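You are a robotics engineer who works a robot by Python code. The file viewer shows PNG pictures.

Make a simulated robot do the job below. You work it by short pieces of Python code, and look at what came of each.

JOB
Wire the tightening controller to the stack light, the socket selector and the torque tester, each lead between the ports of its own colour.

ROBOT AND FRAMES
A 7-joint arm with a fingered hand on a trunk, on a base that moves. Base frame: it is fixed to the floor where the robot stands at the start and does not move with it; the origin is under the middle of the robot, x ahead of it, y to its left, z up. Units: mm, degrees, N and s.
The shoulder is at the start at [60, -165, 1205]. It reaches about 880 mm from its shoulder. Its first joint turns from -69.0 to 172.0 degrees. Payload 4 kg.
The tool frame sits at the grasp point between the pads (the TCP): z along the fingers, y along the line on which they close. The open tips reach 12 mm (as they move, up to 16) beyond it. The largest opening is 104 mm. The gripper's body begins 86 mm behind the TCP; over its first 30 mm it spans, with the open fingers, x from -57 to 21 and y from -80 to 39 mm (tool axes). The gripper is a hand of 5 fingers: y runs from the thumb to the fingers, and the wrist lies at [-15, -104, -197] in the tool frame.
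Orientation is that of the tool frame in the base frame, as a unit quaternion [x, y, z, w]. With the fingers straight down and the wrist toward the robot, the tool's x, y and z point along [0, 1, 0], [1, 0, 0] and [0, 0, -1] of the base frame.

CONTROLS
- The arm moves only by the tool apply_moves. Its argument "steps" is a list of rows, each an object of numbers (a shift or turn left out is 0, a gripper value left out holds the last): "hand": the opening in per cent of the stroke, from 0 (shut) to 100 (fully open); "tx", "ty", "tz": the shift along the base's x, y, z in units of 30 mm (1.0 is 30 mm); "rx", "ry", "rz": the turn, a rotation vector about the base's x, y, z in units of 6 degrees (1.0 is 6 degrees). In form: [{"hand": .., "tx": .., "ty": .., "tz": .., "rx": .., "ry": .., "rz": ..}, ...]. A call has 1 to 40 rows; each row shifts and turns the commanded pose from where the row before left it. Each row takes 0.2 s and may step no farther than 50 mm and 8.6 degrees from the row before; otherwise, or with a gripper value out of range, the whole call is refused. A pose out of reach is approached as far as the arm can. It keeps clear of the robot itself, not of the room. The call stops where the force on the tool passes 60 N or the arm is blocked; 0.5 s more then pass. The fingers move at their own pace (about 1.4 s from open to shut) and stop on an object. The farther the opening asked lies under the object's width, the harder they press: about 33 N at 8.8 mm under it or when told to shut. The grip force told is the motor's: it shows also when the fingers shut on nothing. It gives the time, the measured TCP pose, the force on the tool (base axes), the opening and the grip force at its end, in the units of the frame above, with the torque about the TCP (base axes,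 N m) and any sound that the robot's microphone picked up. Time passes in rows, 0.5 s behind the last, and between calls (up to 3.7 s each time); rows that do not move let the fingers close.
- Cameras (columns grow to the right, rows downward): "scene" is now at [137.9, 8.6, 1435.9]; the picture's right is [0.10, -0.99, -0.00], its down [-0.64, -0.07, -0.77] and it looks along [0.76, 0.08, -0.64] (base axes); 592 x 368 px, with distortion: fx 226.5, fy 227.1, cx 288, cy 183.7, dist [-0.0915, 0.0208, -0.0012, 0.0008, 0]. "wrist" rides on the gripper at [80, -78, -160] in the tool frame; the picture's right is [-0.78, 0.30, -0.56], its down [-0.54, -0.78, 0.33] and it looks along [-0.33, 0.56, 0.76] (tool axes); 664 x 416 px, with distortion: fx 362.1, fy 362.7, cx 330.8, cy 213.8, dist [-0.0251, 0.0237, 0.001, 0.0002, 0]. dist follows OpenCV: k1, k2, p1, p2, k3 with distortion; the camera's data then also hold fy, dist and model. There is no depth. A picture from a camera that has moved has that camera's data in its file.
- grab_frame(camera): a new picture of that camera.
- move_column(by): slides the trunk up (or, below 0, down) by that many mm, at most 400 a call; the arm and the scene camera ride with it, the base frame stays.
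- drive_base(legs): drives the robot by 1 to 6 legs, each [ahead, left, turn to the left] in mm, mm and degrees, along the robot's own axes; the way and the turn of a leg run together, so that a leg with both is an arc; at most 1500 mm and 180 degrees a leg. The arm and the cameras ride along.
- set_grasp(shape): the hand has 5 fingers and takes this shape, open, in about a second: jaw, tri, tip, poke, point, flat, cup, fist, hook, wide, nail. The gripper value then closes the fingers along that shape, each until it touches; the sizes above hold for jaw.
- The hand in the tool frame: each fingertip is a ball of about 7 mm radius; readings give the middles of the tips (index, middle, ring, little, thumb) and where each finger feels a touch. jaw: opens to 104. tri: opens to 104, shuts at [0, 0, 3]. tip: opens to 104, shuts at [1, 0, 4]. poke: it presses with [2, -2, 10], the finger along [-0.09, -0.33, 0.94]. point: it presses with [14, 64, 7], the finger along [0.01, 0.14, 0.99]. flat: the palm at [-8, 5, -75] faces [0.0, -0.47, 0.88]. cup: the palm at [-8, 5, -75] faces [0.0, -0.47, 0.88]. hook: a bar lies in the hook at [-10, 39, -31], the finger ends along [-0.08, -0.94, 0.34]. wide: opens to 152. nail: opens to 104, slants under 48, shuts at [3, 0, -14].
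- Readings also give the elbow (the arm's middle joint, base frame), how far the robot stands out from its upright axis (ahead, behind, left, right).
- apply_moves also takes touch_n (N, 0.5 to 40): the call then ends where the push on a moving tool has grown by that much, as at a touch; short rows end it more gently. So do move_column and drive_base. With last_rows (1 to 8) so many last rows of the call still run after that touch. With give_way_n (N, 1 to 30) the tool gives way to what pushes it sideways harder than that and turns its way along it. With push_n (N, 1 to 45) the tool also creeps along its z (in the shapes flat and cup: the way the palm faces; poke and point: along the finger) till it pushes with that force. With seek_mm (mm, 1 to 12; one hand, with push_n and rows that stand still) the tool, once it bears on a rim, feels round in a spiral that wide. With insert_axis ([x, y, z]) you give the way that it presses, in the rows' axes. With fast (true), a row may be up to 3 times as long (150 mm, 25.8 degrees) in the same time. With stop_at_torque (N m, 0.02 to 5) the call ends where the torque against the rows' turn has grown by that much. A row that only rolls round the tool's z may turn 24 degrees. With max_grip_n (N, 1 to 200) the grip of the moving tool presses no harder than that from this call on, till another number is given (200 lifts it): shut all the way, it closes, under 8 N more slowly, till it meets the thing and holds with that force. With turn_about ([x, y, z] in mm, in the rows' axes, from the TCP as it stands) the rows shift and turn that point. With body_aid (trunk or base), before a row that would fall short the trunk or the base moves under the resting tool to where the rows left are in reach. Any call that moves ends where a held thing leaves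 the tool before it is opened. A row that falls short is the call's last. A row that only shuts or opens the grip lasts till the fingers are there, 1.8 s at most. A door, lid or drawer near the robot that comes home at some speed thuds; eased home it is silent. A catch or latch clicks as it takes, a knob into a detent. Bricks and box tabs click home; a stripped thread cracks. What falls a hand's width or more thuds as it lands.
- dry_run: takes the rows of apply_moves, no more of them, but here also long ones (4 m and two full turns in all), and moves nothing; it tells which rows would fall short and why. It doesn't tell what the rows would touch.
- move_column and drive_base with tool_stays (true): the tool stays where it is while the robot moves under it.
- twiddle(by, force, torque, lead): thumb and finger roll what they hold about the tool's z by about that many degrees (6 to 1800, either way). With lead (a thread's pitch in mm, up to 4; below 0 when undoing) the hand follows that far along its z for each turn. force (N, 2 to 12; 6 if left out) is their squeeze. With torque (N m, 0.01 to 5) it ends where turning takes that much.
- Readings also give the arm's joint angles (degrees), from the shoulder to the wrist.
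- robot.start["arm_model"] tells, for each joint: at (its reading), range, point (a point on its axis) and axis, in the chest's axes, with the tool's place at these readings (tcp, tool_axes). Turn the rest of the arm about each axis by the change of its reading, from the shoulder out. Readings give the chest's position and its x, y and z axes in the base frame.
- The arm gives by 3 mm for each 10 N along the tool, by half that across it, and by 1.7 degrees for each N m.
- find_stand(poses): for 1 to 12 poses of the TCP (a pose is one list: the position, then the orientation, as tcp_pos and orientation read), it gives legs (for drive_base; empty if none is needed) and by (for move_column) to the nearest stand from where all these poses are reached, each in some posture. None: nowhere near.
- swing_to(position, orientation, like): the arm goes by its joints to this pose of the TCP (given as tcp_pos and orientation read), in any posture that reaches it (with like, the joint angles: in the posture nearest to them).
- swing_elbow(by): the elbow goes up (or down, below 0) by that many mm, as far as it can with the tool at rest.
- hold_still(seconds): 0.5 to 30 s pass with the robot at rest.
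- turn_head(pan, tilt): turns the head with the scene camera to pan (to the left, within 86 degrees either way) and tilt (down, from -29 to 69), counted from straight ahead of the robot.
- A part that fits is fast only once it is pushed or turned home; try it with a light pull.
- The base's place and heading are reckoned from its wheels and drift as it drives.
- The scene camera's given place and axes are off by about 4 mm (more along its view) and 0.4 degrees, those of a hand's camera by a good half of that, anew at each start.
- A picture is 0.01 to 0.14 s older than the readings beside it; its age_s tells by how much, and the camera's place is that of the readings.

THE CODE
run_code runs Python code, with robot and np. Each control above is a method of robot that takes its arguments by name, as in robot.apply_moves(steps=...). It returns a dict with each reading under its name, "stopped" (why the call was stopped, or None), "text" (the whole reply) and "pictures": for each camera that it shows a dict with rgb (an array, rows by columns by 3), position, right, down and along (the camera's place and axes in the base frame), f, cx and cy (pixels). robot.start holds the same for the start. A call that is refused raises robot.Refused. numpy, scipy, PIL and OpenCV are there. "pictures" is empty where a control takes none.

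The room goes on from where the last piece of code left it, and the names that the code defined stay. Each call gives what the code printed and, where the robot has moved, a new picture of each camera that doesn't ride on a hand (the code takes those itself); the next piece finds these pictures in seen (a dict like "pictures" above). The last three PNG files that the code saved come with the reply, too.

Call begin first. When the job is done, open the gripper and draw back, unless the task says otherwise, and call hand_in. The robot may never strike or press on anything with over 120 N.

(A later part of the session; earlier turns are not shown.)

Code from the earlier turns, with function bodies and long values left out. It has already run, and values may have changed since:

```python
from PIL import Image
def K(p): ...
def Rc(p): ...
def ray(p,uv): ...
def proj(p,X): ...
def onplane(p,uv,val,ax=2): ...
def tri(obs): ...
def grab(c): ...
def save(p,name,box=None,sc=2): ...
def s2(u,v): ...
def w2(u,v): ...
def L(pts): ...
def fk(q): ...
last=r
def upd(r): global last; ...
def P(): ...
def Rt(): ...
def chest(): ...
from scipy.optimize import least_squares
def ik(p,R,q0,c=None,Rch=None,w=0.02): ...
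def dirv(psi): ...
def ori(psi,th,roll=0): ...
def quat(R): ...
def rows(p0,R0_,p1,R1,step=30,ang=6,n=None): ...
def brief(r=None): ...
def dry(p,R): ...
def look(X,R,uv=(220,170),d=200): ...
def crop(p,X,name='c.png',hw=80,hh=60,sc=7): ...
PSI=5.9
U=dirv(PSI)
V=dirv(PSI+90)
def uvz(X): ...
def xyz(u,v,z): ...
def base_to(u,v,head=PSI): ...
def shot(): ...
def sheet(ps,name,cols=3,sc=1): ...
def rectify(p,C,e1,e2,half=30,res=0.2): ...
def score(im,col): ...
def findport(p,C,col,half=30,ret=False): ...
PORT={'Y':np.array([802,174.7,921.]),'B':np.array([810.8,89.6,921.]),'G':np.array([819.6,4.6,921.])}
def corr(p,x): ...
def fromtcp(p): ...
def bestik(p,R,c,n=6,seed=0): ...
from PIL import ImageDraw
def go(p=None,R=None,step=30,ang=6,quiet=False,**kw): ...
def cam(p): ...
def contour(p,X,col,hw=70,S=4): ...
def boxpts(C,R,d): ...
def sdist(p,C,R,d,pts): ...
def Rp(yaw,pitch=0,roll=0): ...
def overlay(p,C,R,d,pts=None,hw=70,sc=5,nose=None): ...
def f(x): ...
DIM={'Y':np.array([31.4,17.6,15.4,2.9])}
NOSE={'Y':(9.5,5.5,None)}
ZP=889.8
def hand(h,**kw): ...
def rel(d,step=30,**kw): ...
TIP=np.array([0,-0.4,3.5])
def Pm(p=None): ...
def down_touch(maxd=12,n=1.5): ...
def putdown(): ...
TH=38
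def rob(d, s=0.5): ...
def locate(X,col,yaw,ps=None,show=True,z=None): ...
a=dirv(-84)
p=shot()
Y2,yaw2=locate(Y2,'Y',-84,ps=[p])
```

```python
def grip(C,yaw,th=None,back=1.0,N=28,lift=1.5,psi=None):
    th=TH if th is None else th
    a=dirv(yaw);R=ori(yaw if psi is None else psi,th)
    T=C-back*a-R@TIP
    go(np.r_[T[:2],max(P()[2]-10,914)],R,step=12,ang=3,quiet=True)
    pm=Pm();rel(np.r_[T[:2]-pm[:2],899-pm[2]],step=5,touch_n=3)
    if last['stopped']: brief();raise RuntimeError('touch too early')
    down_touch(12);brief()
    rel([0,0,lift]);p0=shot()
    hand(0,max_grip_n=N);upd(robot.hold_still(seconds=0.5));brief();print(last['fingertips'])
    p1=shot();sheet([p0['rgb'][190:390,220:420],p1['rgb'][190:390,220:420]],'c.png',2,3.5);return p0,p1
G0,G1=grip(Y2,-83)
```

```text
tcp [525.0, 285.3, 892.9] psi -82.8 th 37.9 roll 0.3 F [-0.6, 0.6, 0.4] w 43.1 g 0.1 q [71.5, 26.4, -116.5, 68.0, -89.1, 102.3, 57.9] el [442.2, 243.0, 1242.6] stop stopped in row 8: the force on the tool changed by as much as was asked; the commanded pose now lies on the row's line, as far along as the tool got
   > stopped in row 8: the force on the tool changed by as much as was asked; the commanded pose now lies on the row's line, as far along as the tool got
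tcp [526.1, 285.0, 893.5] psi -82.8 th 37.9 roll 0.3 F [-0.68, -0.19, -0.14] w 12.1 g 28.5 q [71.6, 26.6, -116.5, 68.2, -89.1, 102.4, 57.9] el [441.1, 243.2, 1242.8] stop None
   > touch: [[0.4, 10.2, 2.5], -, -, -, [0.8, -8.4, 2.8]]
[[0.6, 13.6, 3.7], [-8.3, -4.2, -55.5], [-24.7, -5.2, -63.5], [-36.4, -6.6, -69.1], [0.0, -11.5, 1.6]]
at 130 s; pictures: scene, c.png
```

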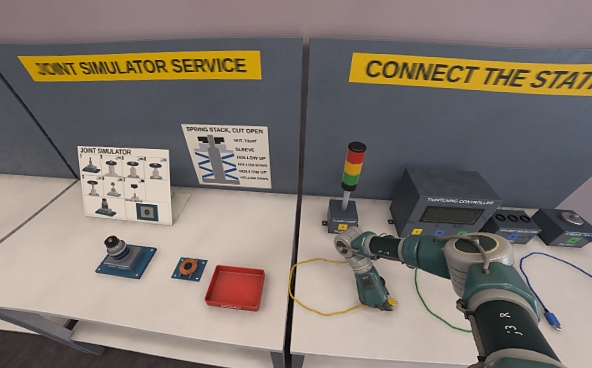

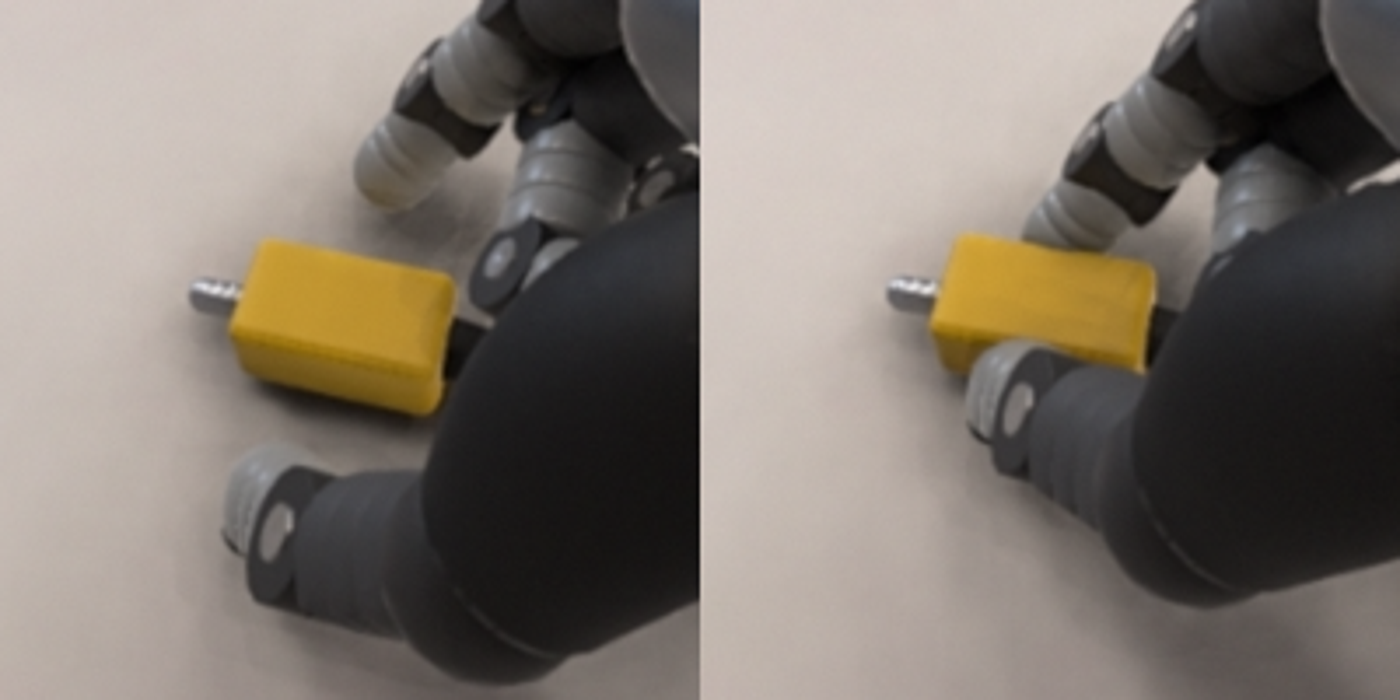

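```python
rel([0,0,34],step=5);pa=shot()
go(xyz(590,130,930),ori(-50,TH),step=12,ang=4);pb=shot()
go(xyz(690,88,930),ori(-5,TH),step=12,ang=4)
go(xyz(755,88,928),ori(6.2,TH),step=10,ang=3)
pc=shot();save(pc,'w.png',sc=1.5)
sheet([q['rgb'][190:390,220:420] for q in (G1,pa,pb,pc)],'c.png',2,3)
```

```text
tcp [571.8, 188.5, 929.6] psi -50.1 th 37.7 roll -0.2 F [-0.3, 0.3, 0.1] w 12.1 g 28.4 q [81.7, 39.4, -127.1, 87.0, -112.2, 96.5, 36.8] el [426.0, 170.3, 1294.9] stop None
   > touch: [[1.3, 10.3, 3.0], -, -, -, [2.3, -8.0, 2.7]]
tcp [679.1, 160.2, 929.2] psi -5.0 th 38.0 roll 0.0 F [-0.4, -0.1, 0.0] w 12.1 g 28.3 q [81.3, 50.3, -127.5, 88.3, -148.6, 72.4, 5.6] el [387.7, 120.0, 1303.1] stop None
   > touch: [[0.7, 9.9, 2.3], -, -, -, [-0.1, -7.3, 3.3]]
tcp [742.3, 165.2, 929.2] psi 6.1 th 38.2 roll 0.2 F [0.1, 0.3, -0.3] w 12.1 g 28.1 q [80.7, 47.2, -127.0, 77.2, -150.9, 58.5, -3.6] el [396.6, 133.1, 1300.8] stop None
   > touch: [[0.2, 10.0, 3.0], -, -, -, [0.2, -7.7, 3.3]]
at 140 s; pictures: scene, w.png, c.png
```

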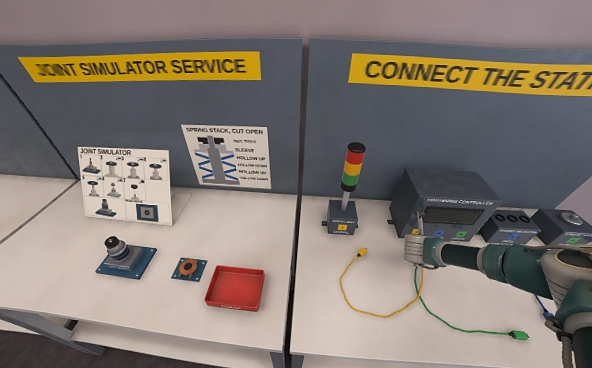

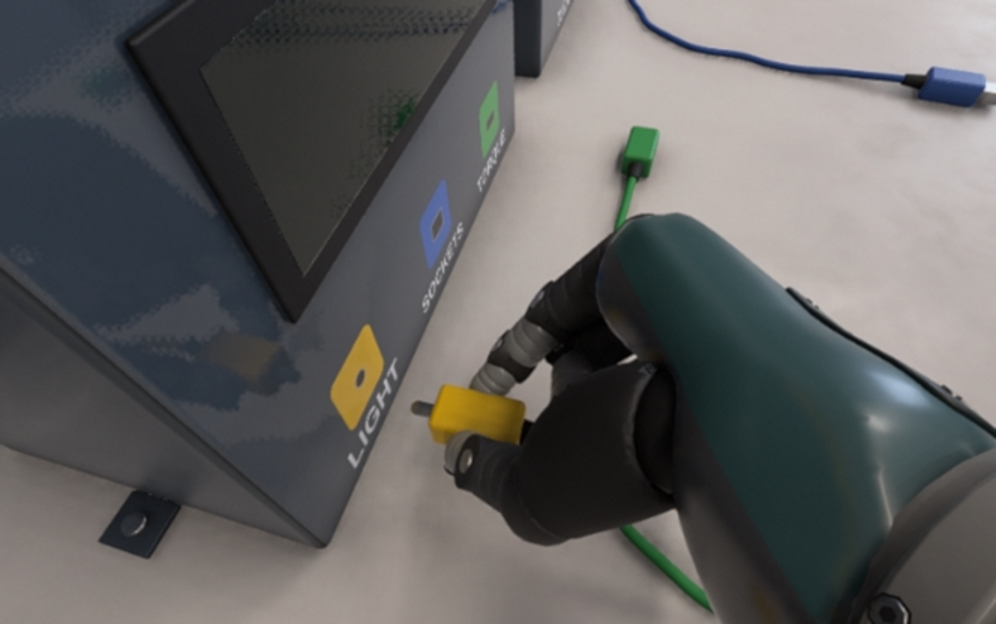

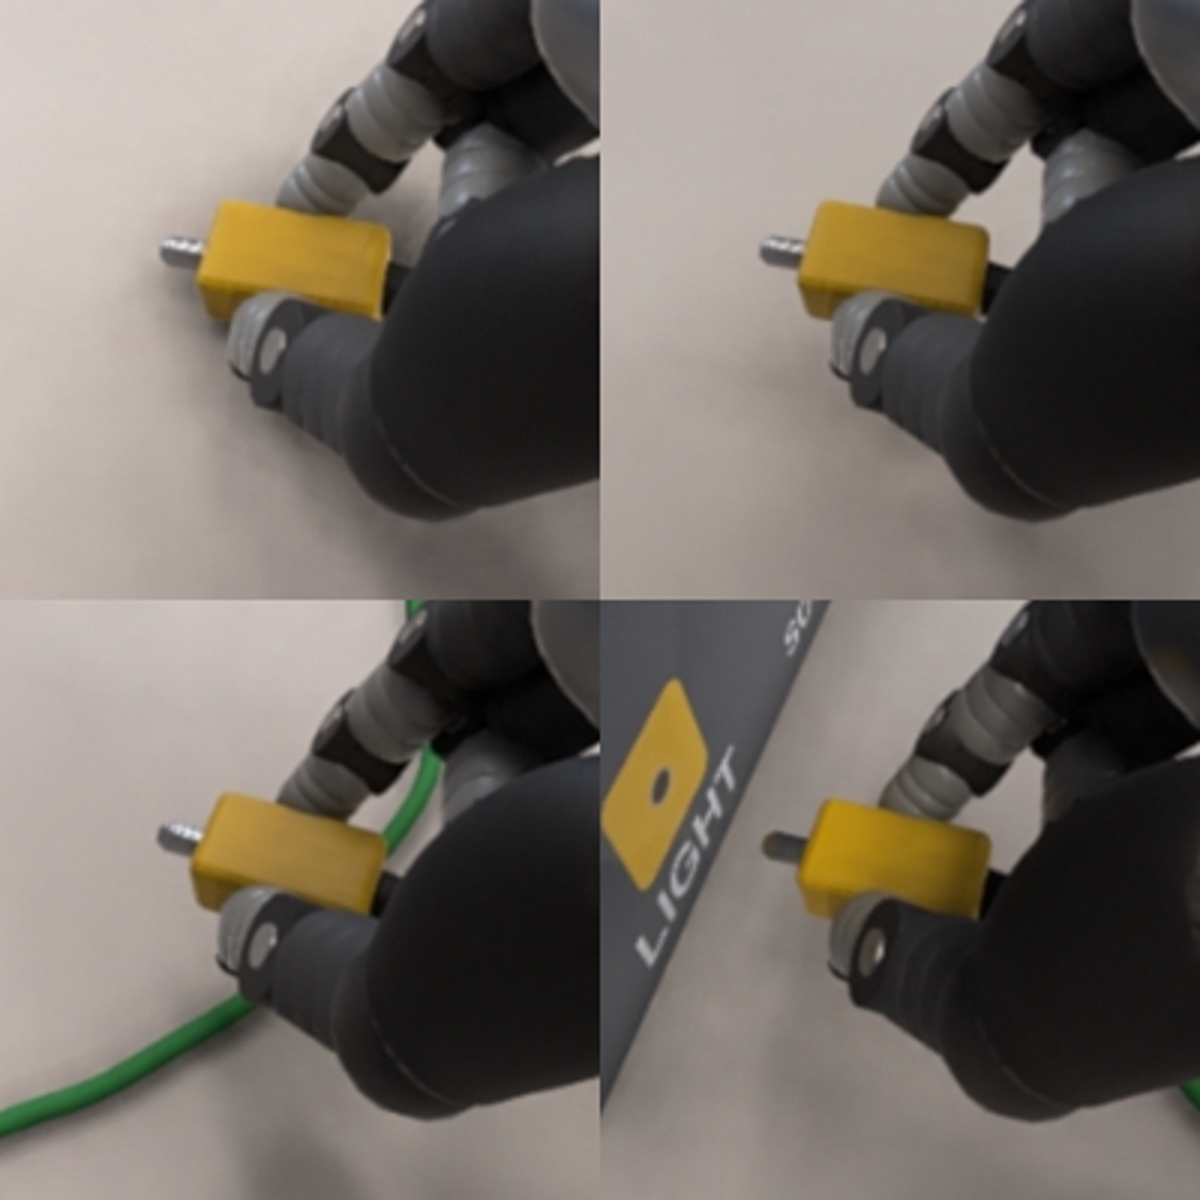

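```python
ZPORT=925.2
def inhand(p,col,dz,prior=None,show=True):
    # dz: height of the plug's centre over the TCP as taken at the grip
    v=cam(p);pm=Pm(p);R=p['R'];y=R[:,1];psi=np.degrees(np.arctan2(y[0],-y[1]));th=np.degrees(np.arctan2(R[2,0],-R[2,2]))
    C0=pm+3*dirv(psi)+[0,0,dz];ct=contour(v,C0,col,hw=48)
    f=lambda x:np.r_[rob(sdist(v,x[:3],Rp(*x[3:6]),DIM[col]+[x[6],x[6],x[6],0],ct))*0.7,(x[2]-C0[2])/0.3,(x[3]-psi)/5,(x[4]-(th-TH))/2.5,x[5]/2.5,x[6]/0.3]
    s=min([least_squares(f,np.r_[C0+d*dirv(psi),psi,0,0,0],x_scale=1.0) for d in (-2,2)],key=lambda s:s.cost);x=s.x
    Rq=Rp(*x[3:6]);N=x[:3]+Rq[:,0]*(DIM[col][0]/2+NOSE[col][0])
    print('plug',uvz(x[:3]),'yaw,pitch,roll',x[3:6],'grow %.2f'%x[6],'in tool',R.T@(x[:3]-pm),'nose',uvz(N))
    return x[:3],x[3:6],N,overlay(v,x[:3],Rq,DIM[col],ct,nose=NOSE[col],hw=75,sc=6)
def port(p,X,col):
    v=cam(p);X=np.array(X,float)
    for i in range(3):
        d=findport(v,X,col,half=34 if i==0 else 24);X=onplane(v,d['uv'],ZPORT)
    print('port',uvz(X),'size %.1f %.1f'%(d['w'],d['h']),'hole off',d['ch']-d['c']);return X
DZ=ZP-Pm(G1)[2];print(DZ)
for q in (G1,pa,pb,pc): C,e,N,im=inhand(q,'Y',DZ)
Image.fromarray(im).save('fit.png')
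XP=port(pc,PORT['Y'],'Y');port(pc,PORT['B'],'B')
```

```text
-3.315679668303801
plug [551.1  227.55 889.82] yaw,pitch,roll [-77.57  -1.09   0.44] grow 0.21 in tool [-0.88  1.39  3.47] nose [553.97 202.51 889.34]
plug [550.44 227.6  924.39] yaw,pitch,roll [-76.39  -1.24   0.81] grow -0.02 in tool [-0.61  1.29  3.74] nose [553.82 202.64 923.84]
plug [589.23 125.74 926.37] yaw,pitch,roll [-49.35   0.14   1.27] grow 0.23 in tool [0.37 1.79 4.45] nose [603.59 105.03 926.44]
plug [757.71  86.54 925.06] yaw,pitch,roll [8.42 2.2  0.89] grow -0.23 in tool [-0.57  1.28  3.83] nose [782.86  87.65 926.03]
port [806.56  82.27 925.2 ] size 31.8 32.4 hole off [0.21 0.75]
port [808.05  -3.32 925.2 ] size 31.6 32.6 hole off [0.77 0.93]
at 140 s; pictures: fit.png
```

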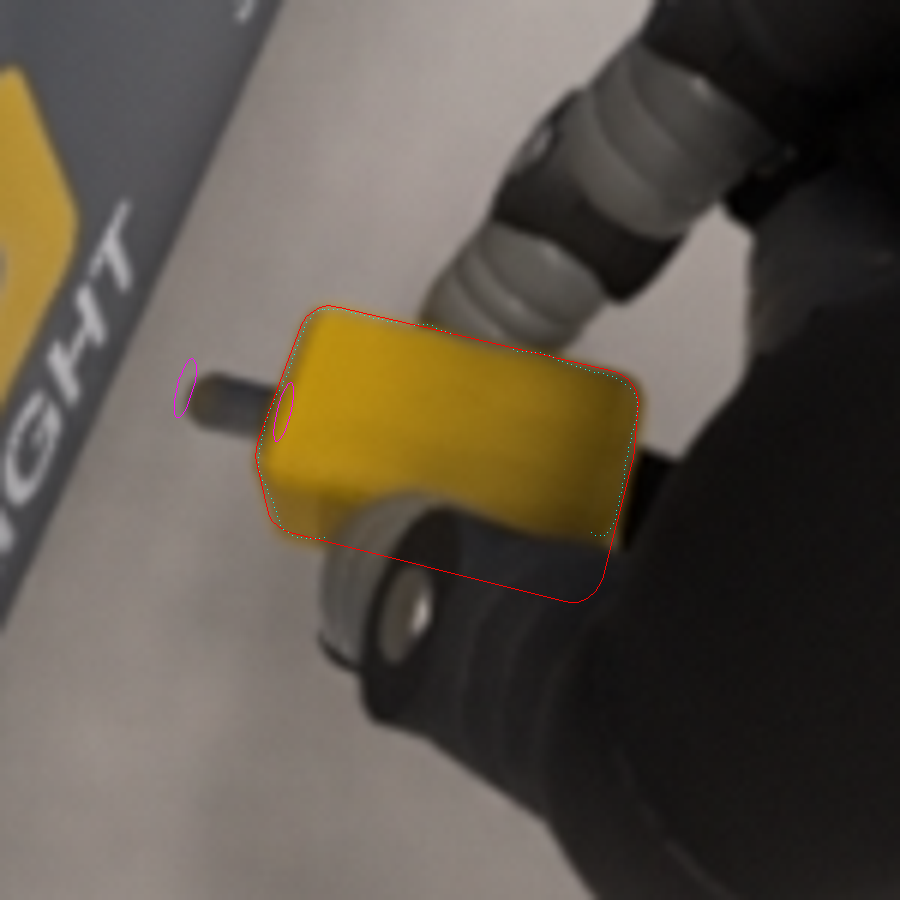

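```python
AXP=dirv(6.2)
d=XP-8*AXP-N;print(uvz(d))
rel(d,step=4);brief()
p=shot();C,e,N,im=inhand(p,'Y',DZ);XP=port(p,XP,'Y');port(p,PORT['B'],'B')
d=findport(cam(p),XP,'Y',half=24)
Image.fromarray(im).save('fit.png');Image.fromarray(d['im']).resize((600,600)).save('r.png')
def zoom(p,name='c.png',box=(215,205,345,315),sc=8,marks=()):
    im=Image.fromarray(p['rgb']).crop(box).resize(((box[2]-box[0])*sc,(box[3]-box[1])*sc),Image.BICUBIC);dr=ImageDraw.Draw(im)
    for X in marks:
        q=(proj(cam(p),X)[0]-box[:2]+.5)*sc-.5;dr.line([(q[0]-6,q[1]),(q[0]+6,q[1])],fill=(255,0,0));dr.line([(q[0],q[1]-6),(q[0],q[1]+6)],fill=(255,0,0))
    im.save(name)
    return lambda a,b:((a+.5)/sc-.5+box[0],(b+.5)/sc-.5+box[1])
zz=zoom(p,marks=[XP,XP-8*AXP,XP-16*AXP])
```

```text
[15.7  -5.42 -0.83]
tcp [758.0, 160.0, 928.2] psi 6.1 th 38.2 roll 0.2 F [-0.8, -0.2, -0.2] w 12.1 g 28.1 q [80.0, 45.4, -126.4, 72.4, -149.2, 56.0, -5.6] el [402.4, 143.6, 1294.9] stop None
   > touch: [[0.4, 9.7, 3.0], -, -, -, [0.2, -7.2, 2.8]]
plug [773.19  80.04 924.57] yaw,pitch,roll [8.03 1.9  1.03] grow -0.19 in tool [-0.61  1.05  3.79] nose [798.36  80.97 925.41]
port [805.96  82.38 925.2 ] size 31.8 32.6 hole off [0.35 0.68]
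port [807.25  -3.25 925.2 ] size 31.6 32.6 hole off [0.95 1.17]
at 142 s; pictures: scene, fit.png, r.png, c.png
```

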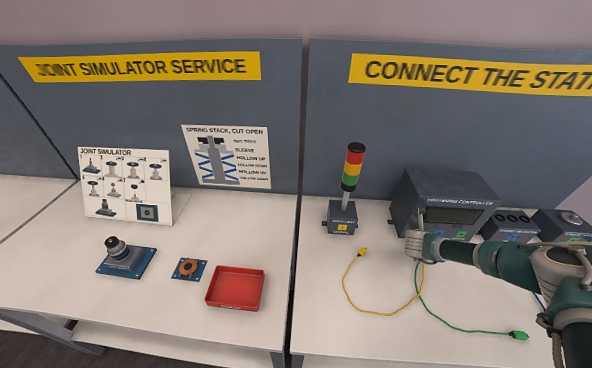

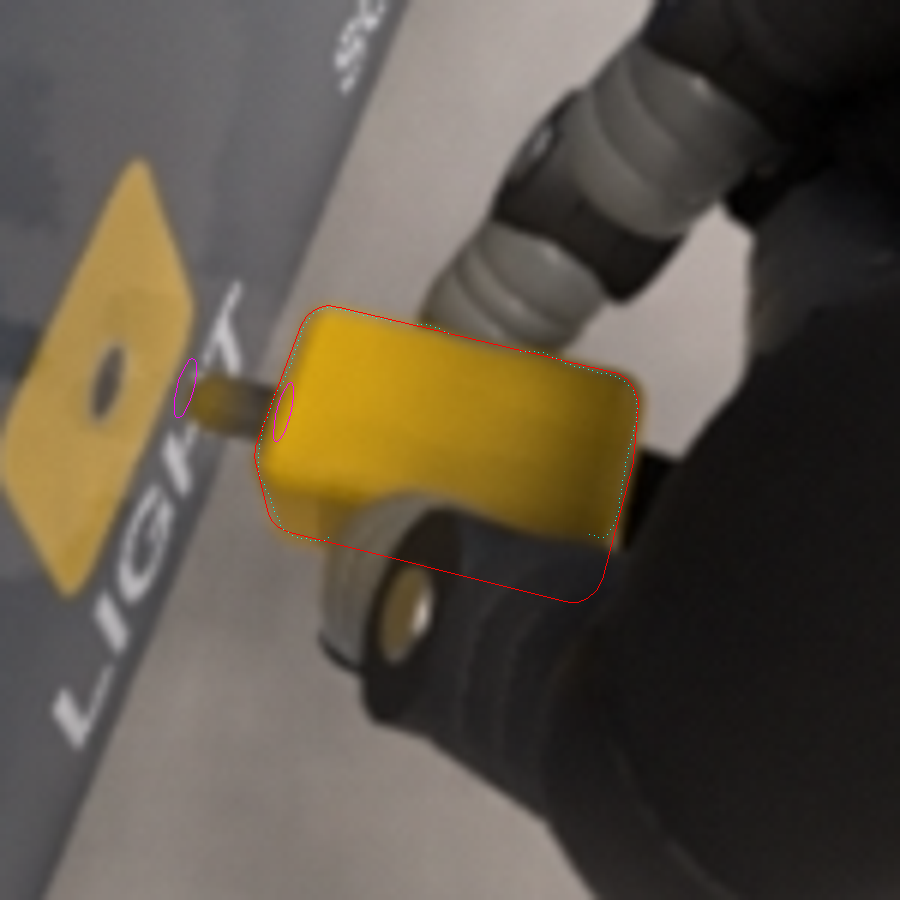

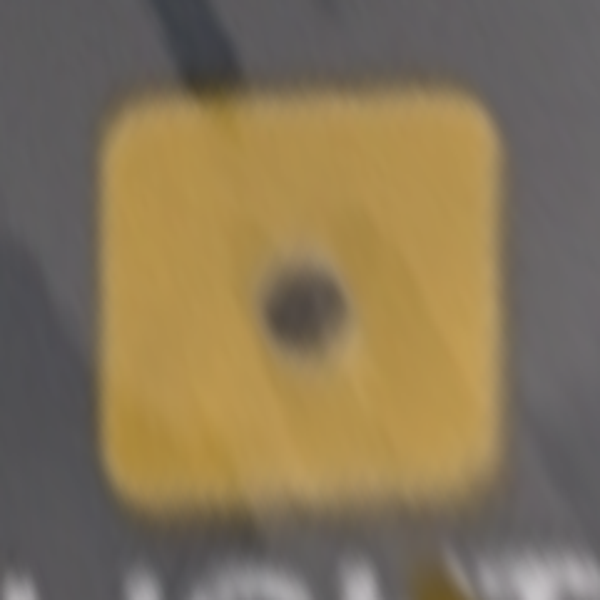

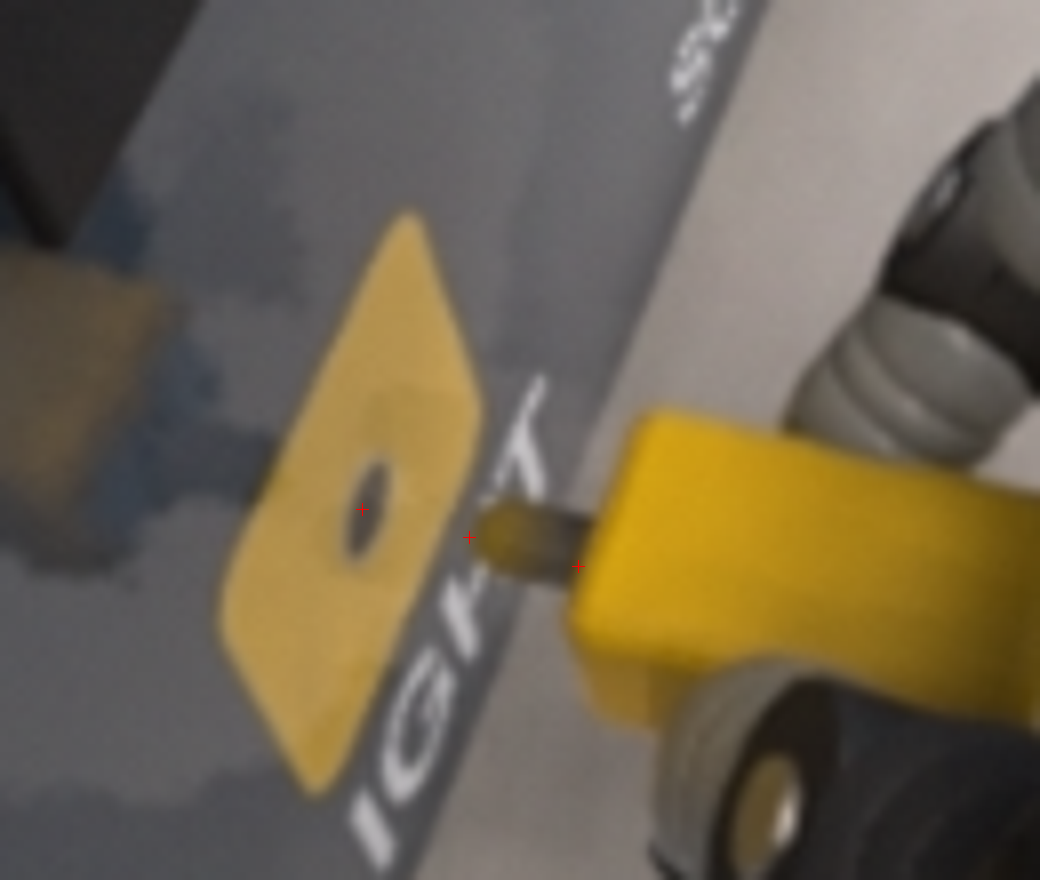

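```python
def fwd(mm,n=3,ax=None,step=1.0):
    ax=AXP if ax is None else ax
    k=int(round(mm/step));d=ax*step/30
    r=upd(robot.apply_moves(steps=[dict(tx=d[0],ty=d[1],tz=d[2])]*k,touch_n=n));brief();print('uvz',uvz(P()),'F uvz',uvz(np.array(r['contact_force'])));return r
rel(0.5*V);u0=uvz(Pm());print(u0)
fwd(16,3)
p=shot();print(uvz(Pm(p))-u0);XP=port(p,XP,'Y');zz=zoom(p,marks=[XP,XP-8*AXP,XP-16*AXP])
```

```text
[771.56  81.66 927.63]
tcp [768.7, 161.5, 929.0] psi 6.0 th 38.4 roll 0.2 F [-1.1, -1.6, 1.0] w 12.1 g 28.3 q [79.7, 44.0, -125.8, 69.9, -147.9, 55.3, -6.9] el [408.1, 148.2, 1295.2] stop stopped in row 14: the force on the tool changed by as much as was asked; the commanded pose now lies on the row's line, as far along as the tool got
   > touch: [[0.2, 11.3, 3.1], -, -, -, [-1.1, -7.1, 2.2]]
   > stopped in row 14: the force on the tool changed by as much as was asked; the commanded pose now lies on the row's line, as far along as the tool got
uvz [781.23  81.63 929.  ] F uvz [-1.26 -1.48  1.  ]
[10.   -0.31  1.63]
Traceback (most recent call last):
  File "code30", line 8, in <module>
    p=shot();print(uvz(Pm(p))-u0);XP=port(p,XP,'Y');zz=zoom(p,marks=[XP,XP-8*AXP,XP-16*AXP])
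                                     ~~~~^^^^^^^^^^
  File "code28", line 15, in port
    d=findport(v,X,col,half=34 if i==0 else 24);X=onplane(v,d['uv'],ZPORT)
                                                            ~^^^^^^
TypeError: 'NoneType' object is not subscriptable
at 145 s; pictures: scene
```

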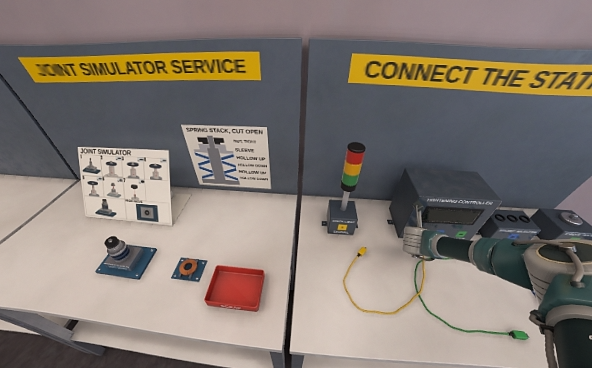

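```python
p=shot();zz=zoom(p,marks=[XP,XP-8*AXP,XP-16*AXP])
```

```text
at 145 s; pictures: c.png
```

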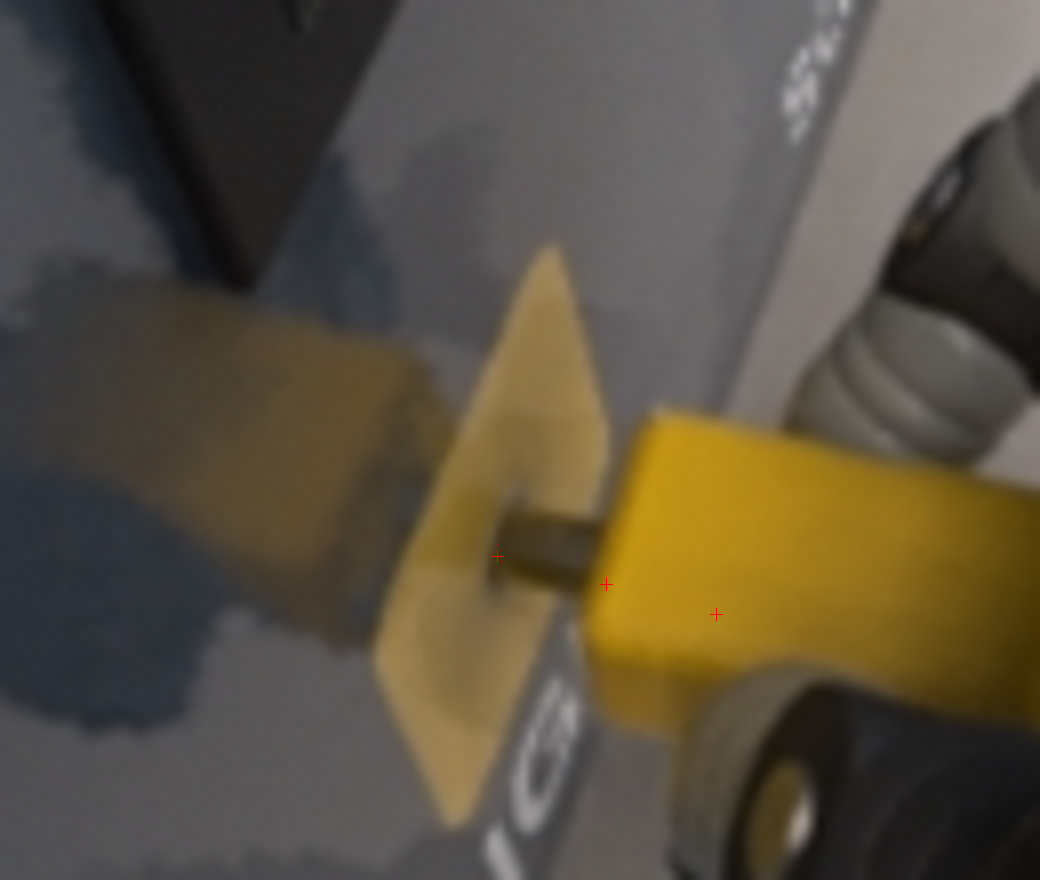

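```python
fwd(12,10)
p=shot();print(uvz(Pm(p))-u0);zz=zoom(p,marks=[XP,XP-8*AXP,XP-16*AXP])
```

```text
tcp [769.2, 161.7, 928.3] psi 6.1 th 37.9 roll 0.1 F [-5.1, -1.4, 1.0] w 12.1 g 28.0 q [79.5, 43.6, -125.6, 68.8, -147.0, 54.8, -8.1] el [409.1, 154.2, 1290.1] stop stopped in row 10: the force on the tool changed by as much as was asked; the commanded pose now lies on the row's line, as far along as the tool got
   > touch: [[-0.2, 9.5, 2.6], -, -, -, [0.0, -8.1, 2.8]]
   > stopped in row 10: the force on the tool changed by as much as was asked; the commanded pose now lies on the row's line, as far along as the tool got
uvz [781.75  81.78 928.3 ] F uvz [-5.22 -0.87  1.  ]
[11.18 -0.37  0.49]
at 148 s; pictures: scene, c.png
```

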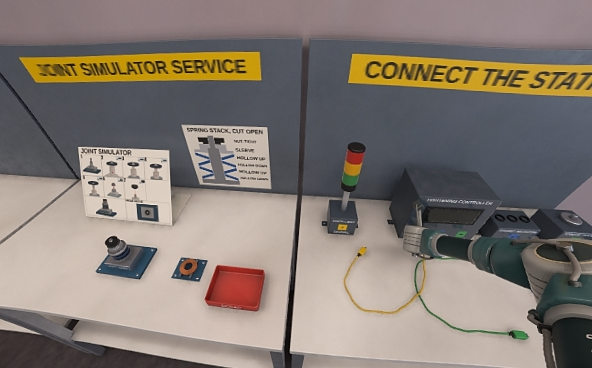

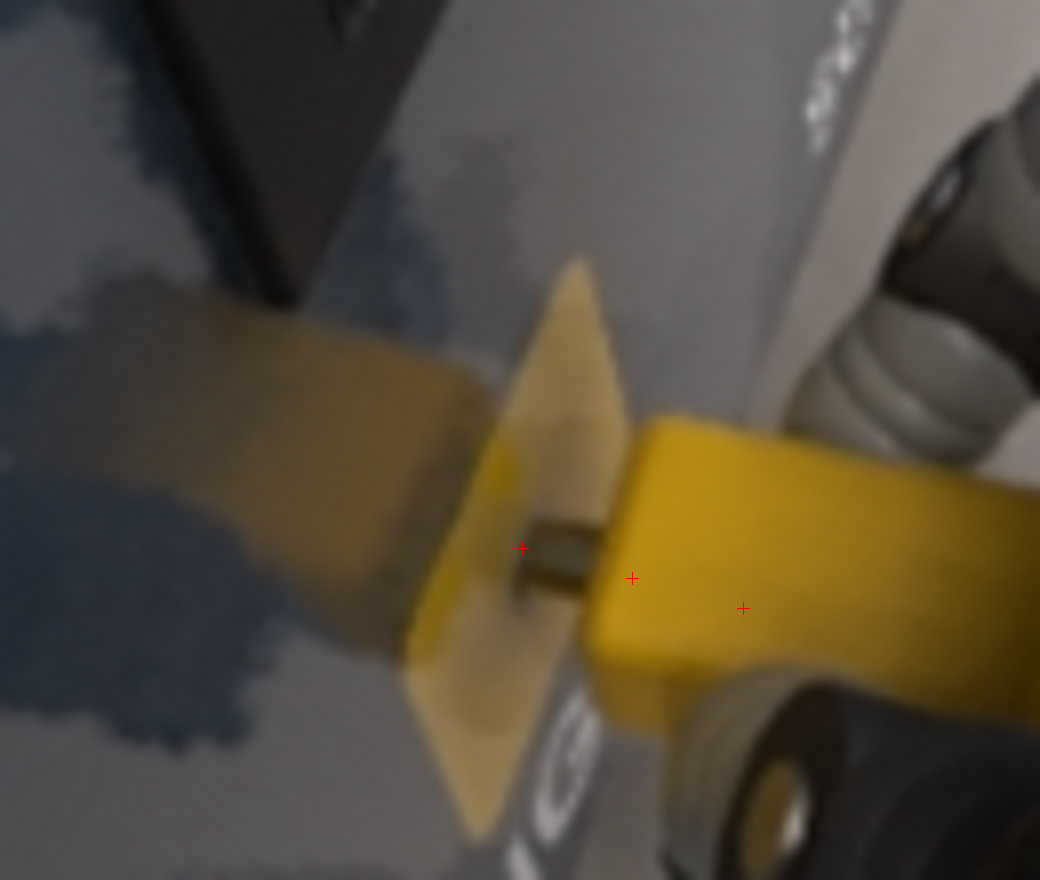

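```python
def press(n,rows_=12,**kw):
    r=upd(robot.apply_moves(steps=[{}]*rows_,push_n=n,insert_axis=[float(a) for a in AXP],**kw));brief();print('uvz',uvz(P()),'F uvz',uvz(np.array(r.get('mean force',r['contact_force']))),'T',r['ft_torque']);return r
try:
    press(15)
except robot.Refused as e: print('refused',e)
p=shot();print(uvz(Pm(p))-u0);zz=zoom(p,marks=[XP,XP-8*AXP,XP-16*AXP])
```

```text
tcp [773.1, 161.1, 928.5] psi 6.1 th 37.9 roll 0.2 F [-12.56, -2.44, 2.16] w 12.0 g 28.4 q [79.2, 43.0, -125.4, 67.5, -146.5, 54.2, -8.7] el [411.4, 152.4, 1290.5] stop None
   > touch: [[0.3, 9.2, 3.6], -, -, -, [-1.2, -7.9, 1.7]]
uvz [785.56  80.78 928.5 ] F uvz [-12.74  -1.14   2.16] T [-0.02, 0.04, -0.05]
[13.41 -0.87  0.89]
at 150 s; pictures: scene, c.png
```

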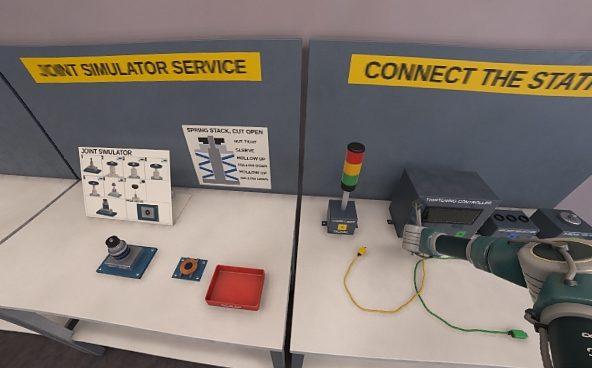

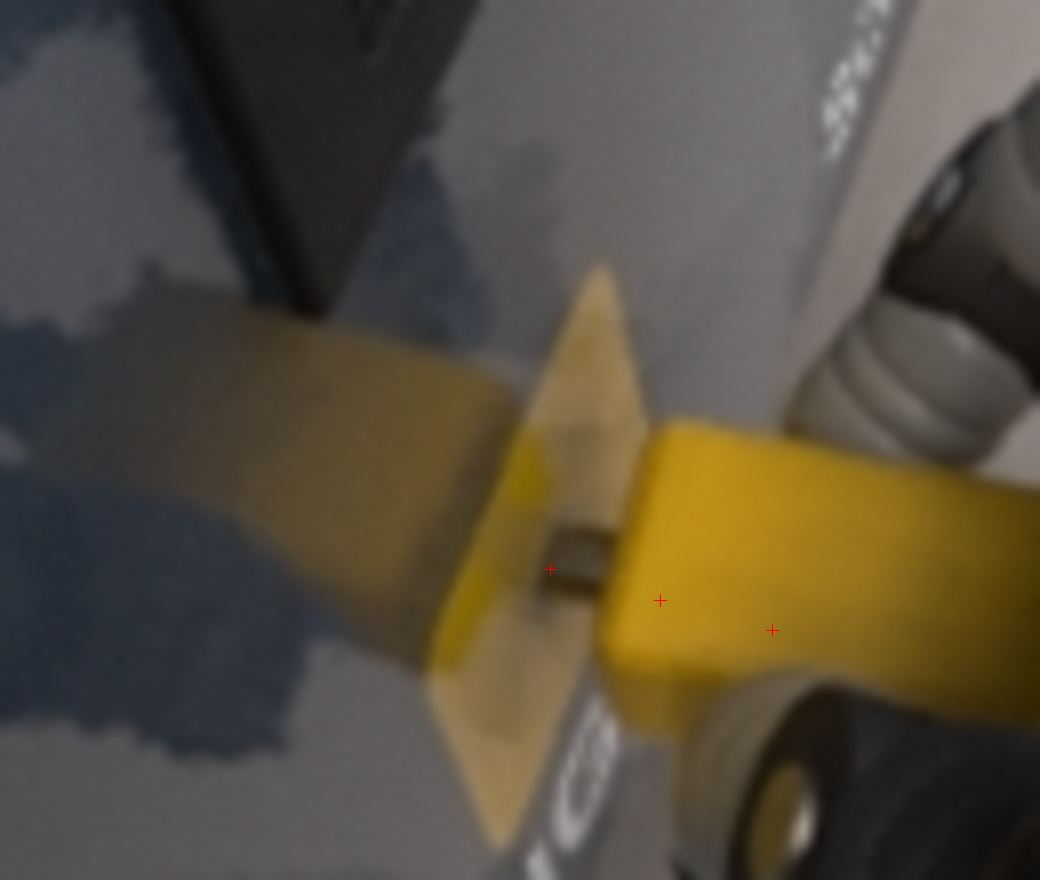

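```python
ta=(XP-P());print(uvz(ta))
r=upd(robot.apply_moves(steps=[{'rz':-0.5/6}]*7+[{}]*6,push_n=16,insert_axis=[float(a) for a in AXP],turn_about=[float(a) for a in (25*AXP+[0,0,-3])]));brief();print('F',uvz(np.array(r['mean force'])),r['ft_torque'])
p=shot();print(uvz(Pm(p))-u0);zz=zoom(p,marks=[XP,XP-8*AXP,XP-16*AXP])
```

```text
[20.4  1.6 -3.3]
tcp [776.6, 164.2, 929.2] psi 2.6 th 38.2 roll 0.1 F [-14.88, -0.97, 3.53] w 12.2 g 28.0 q [78.5, 40.8, -124.4, 65.0, -144.0, 56.8, -8.3] el [415.3, 165.5, 1285.6] stop None
   > touch: [[0.2, 10.3, 2.4], -, -, -, [0.1, -7.7, 3.1]]
   > heard: snap
F [-14.9    0.56   3.53] [0.01, 0.02, 0.05]
[17.62  2.18  1.2 ]
at 153 s; pictures: scene, c.png
```

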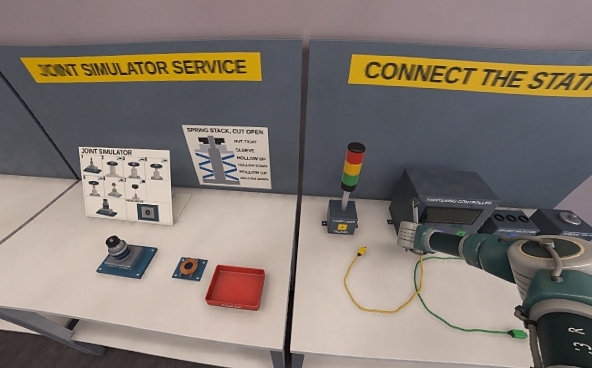

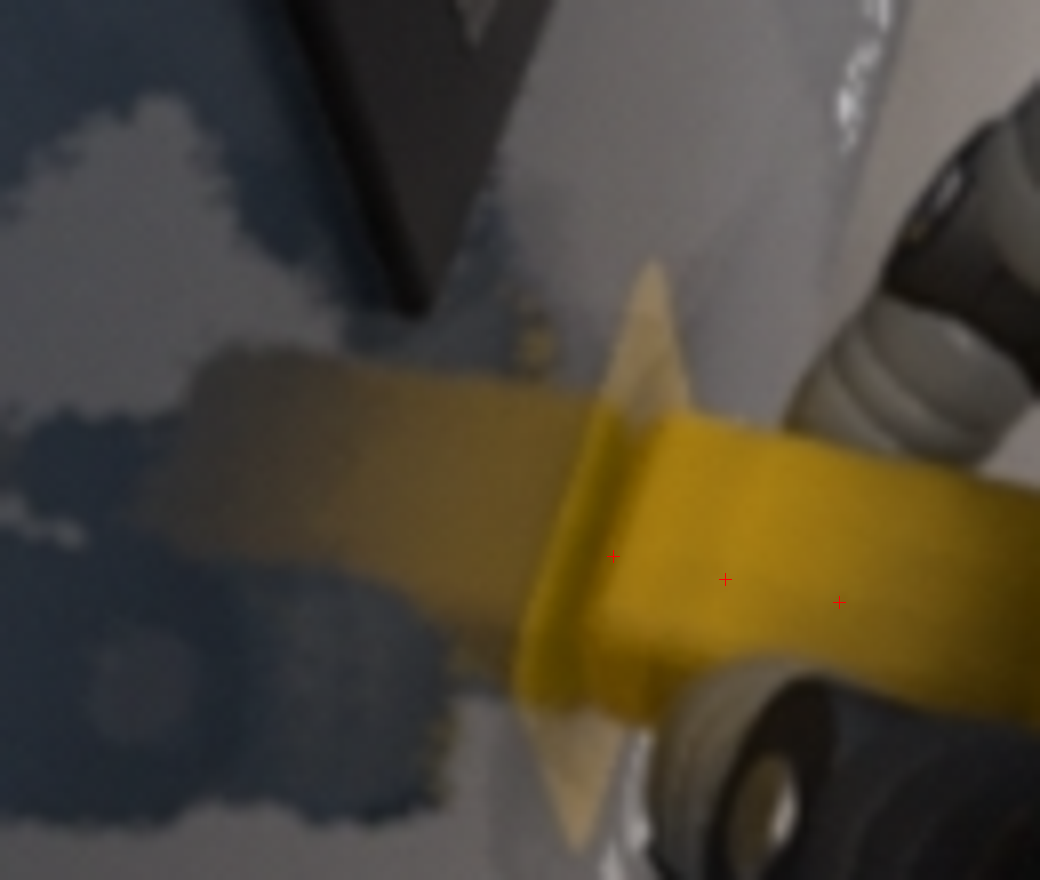

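```python
press(20,8);print(uvz(Pm())-u0)
def relax(target=0):
    for i in range(6):
        F=np.array(upd(robot.hold_still(seconds=0.5))['mean force']);f=F@AXP
        if abs(f-target)<0.8: break
        rel(AXP*np.clip((f-target)*0.22,-3,1.5))
    print('F',uvz(F),'pos',uvz(Pm()))
relax(0);relax(3);p=shot();zz=zoom(p,marks=[XP,XP-8*AXP,XP-16*AXP])
```

```text
tcp [778.2, 165.7, 930.6] psi 2.2 th 38.2 roll 0.2 F [-17.48, -0.86, 4.84] w 12.7 g 28.1 q [78.3, 40.2, -124.1, 63.8, -143.2, 56.5, -8.9] el [419.6, 170.0, 1285.1] stop None
   > touch: [[0.5, 11.0, 2.9], -, -, -, [-3.2, -6.7, 1.4]]
uvz [791.11  84.83 930.6 ] F uvz [-17.48   0.94   4.84] T [0.04, 0.06, -0.12]
[19.96  2.65  2.58]
F [-1.52 -0.75  2.89] pos [789.51  83.85 929.83]
F [ 2.95 -0.53  2.15] pos [790.2   84.01 929.56]
at 166 s; pictures: scene, c.png
```

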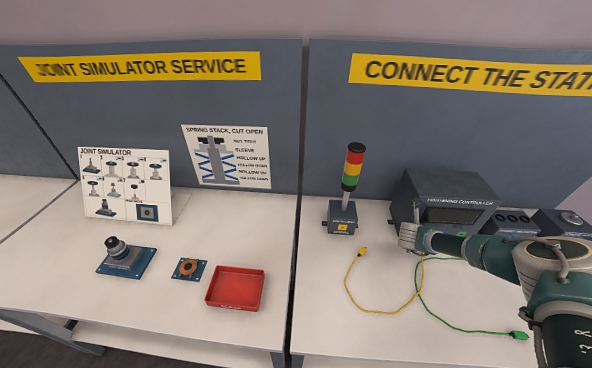

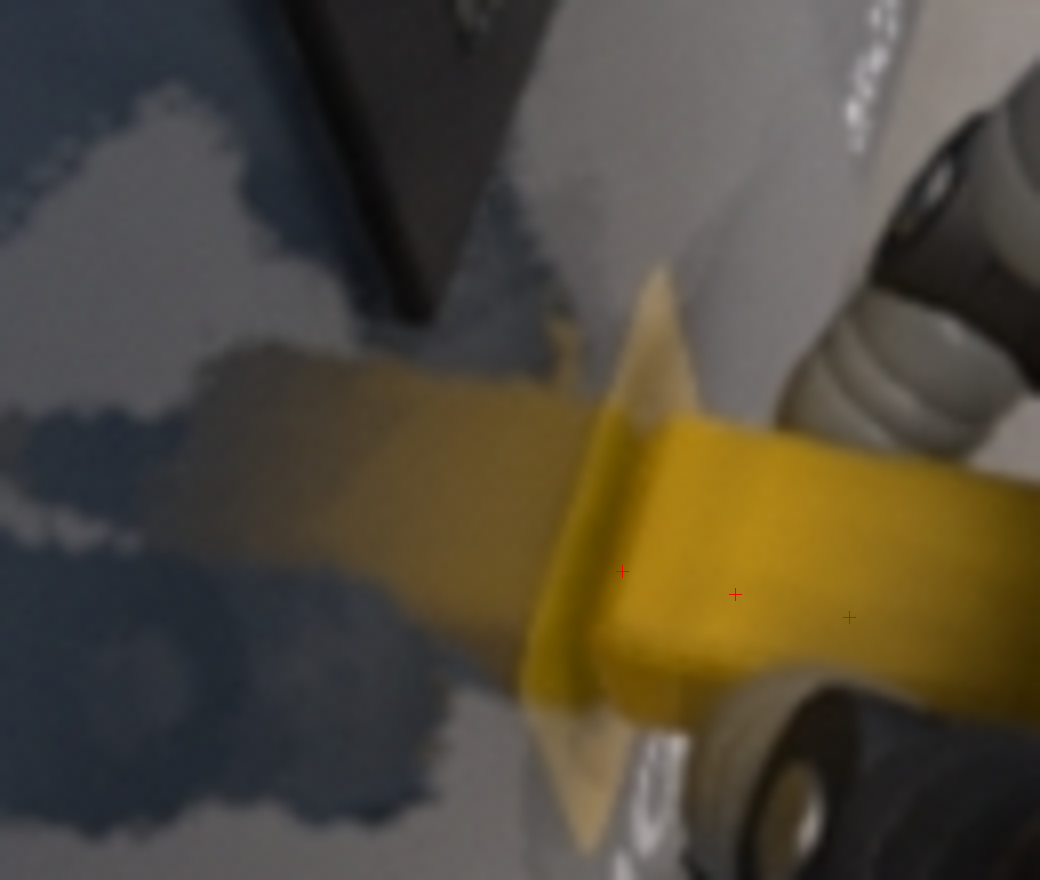

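```python
def release():
    relax(0);hand(40);rel(-12*AXP+[0,0,25],step=7);rel(-45*AXP+[0,0,25],step=15);brief()
release()
p=shot();save(p,'w.png',sc=1.5)
go(xyz(620,230,1000),ori(20,30))
p=shot();save(p,'w2.png',sc=1.5)
S=grab('scene');save(S,'s.png',(280,170,520,360),5)
```

```text
F [-0.77 -0.68  3.56] pos [790.27  84.49 929.03]
tcp [719.3, 157.9, 977.8] psi 2.7 th 38.4 roll 0.1 F [-1.0, -0.1, -0.7] w 42.3 g 0.0 q [86.1, 53.6, -124.9, 88.1, -149.5, 67.0, -5.9] el [377.7, 104.9, 1326.7] stop None
tcp [593.0, 292.0, 1000.6] psi 20.0 th 29.7 roll 0.1 F [-0.1, 0.3, -0.3] w 42.3 g 0.0 q [91.3, 55.1, -128.6, 120.0, -152.3, 82.6, -8.1] el [370.6, 99.1, 1342.9] stop None
at 177 s; pictures: scene, w.png, w2.png, s.png
```

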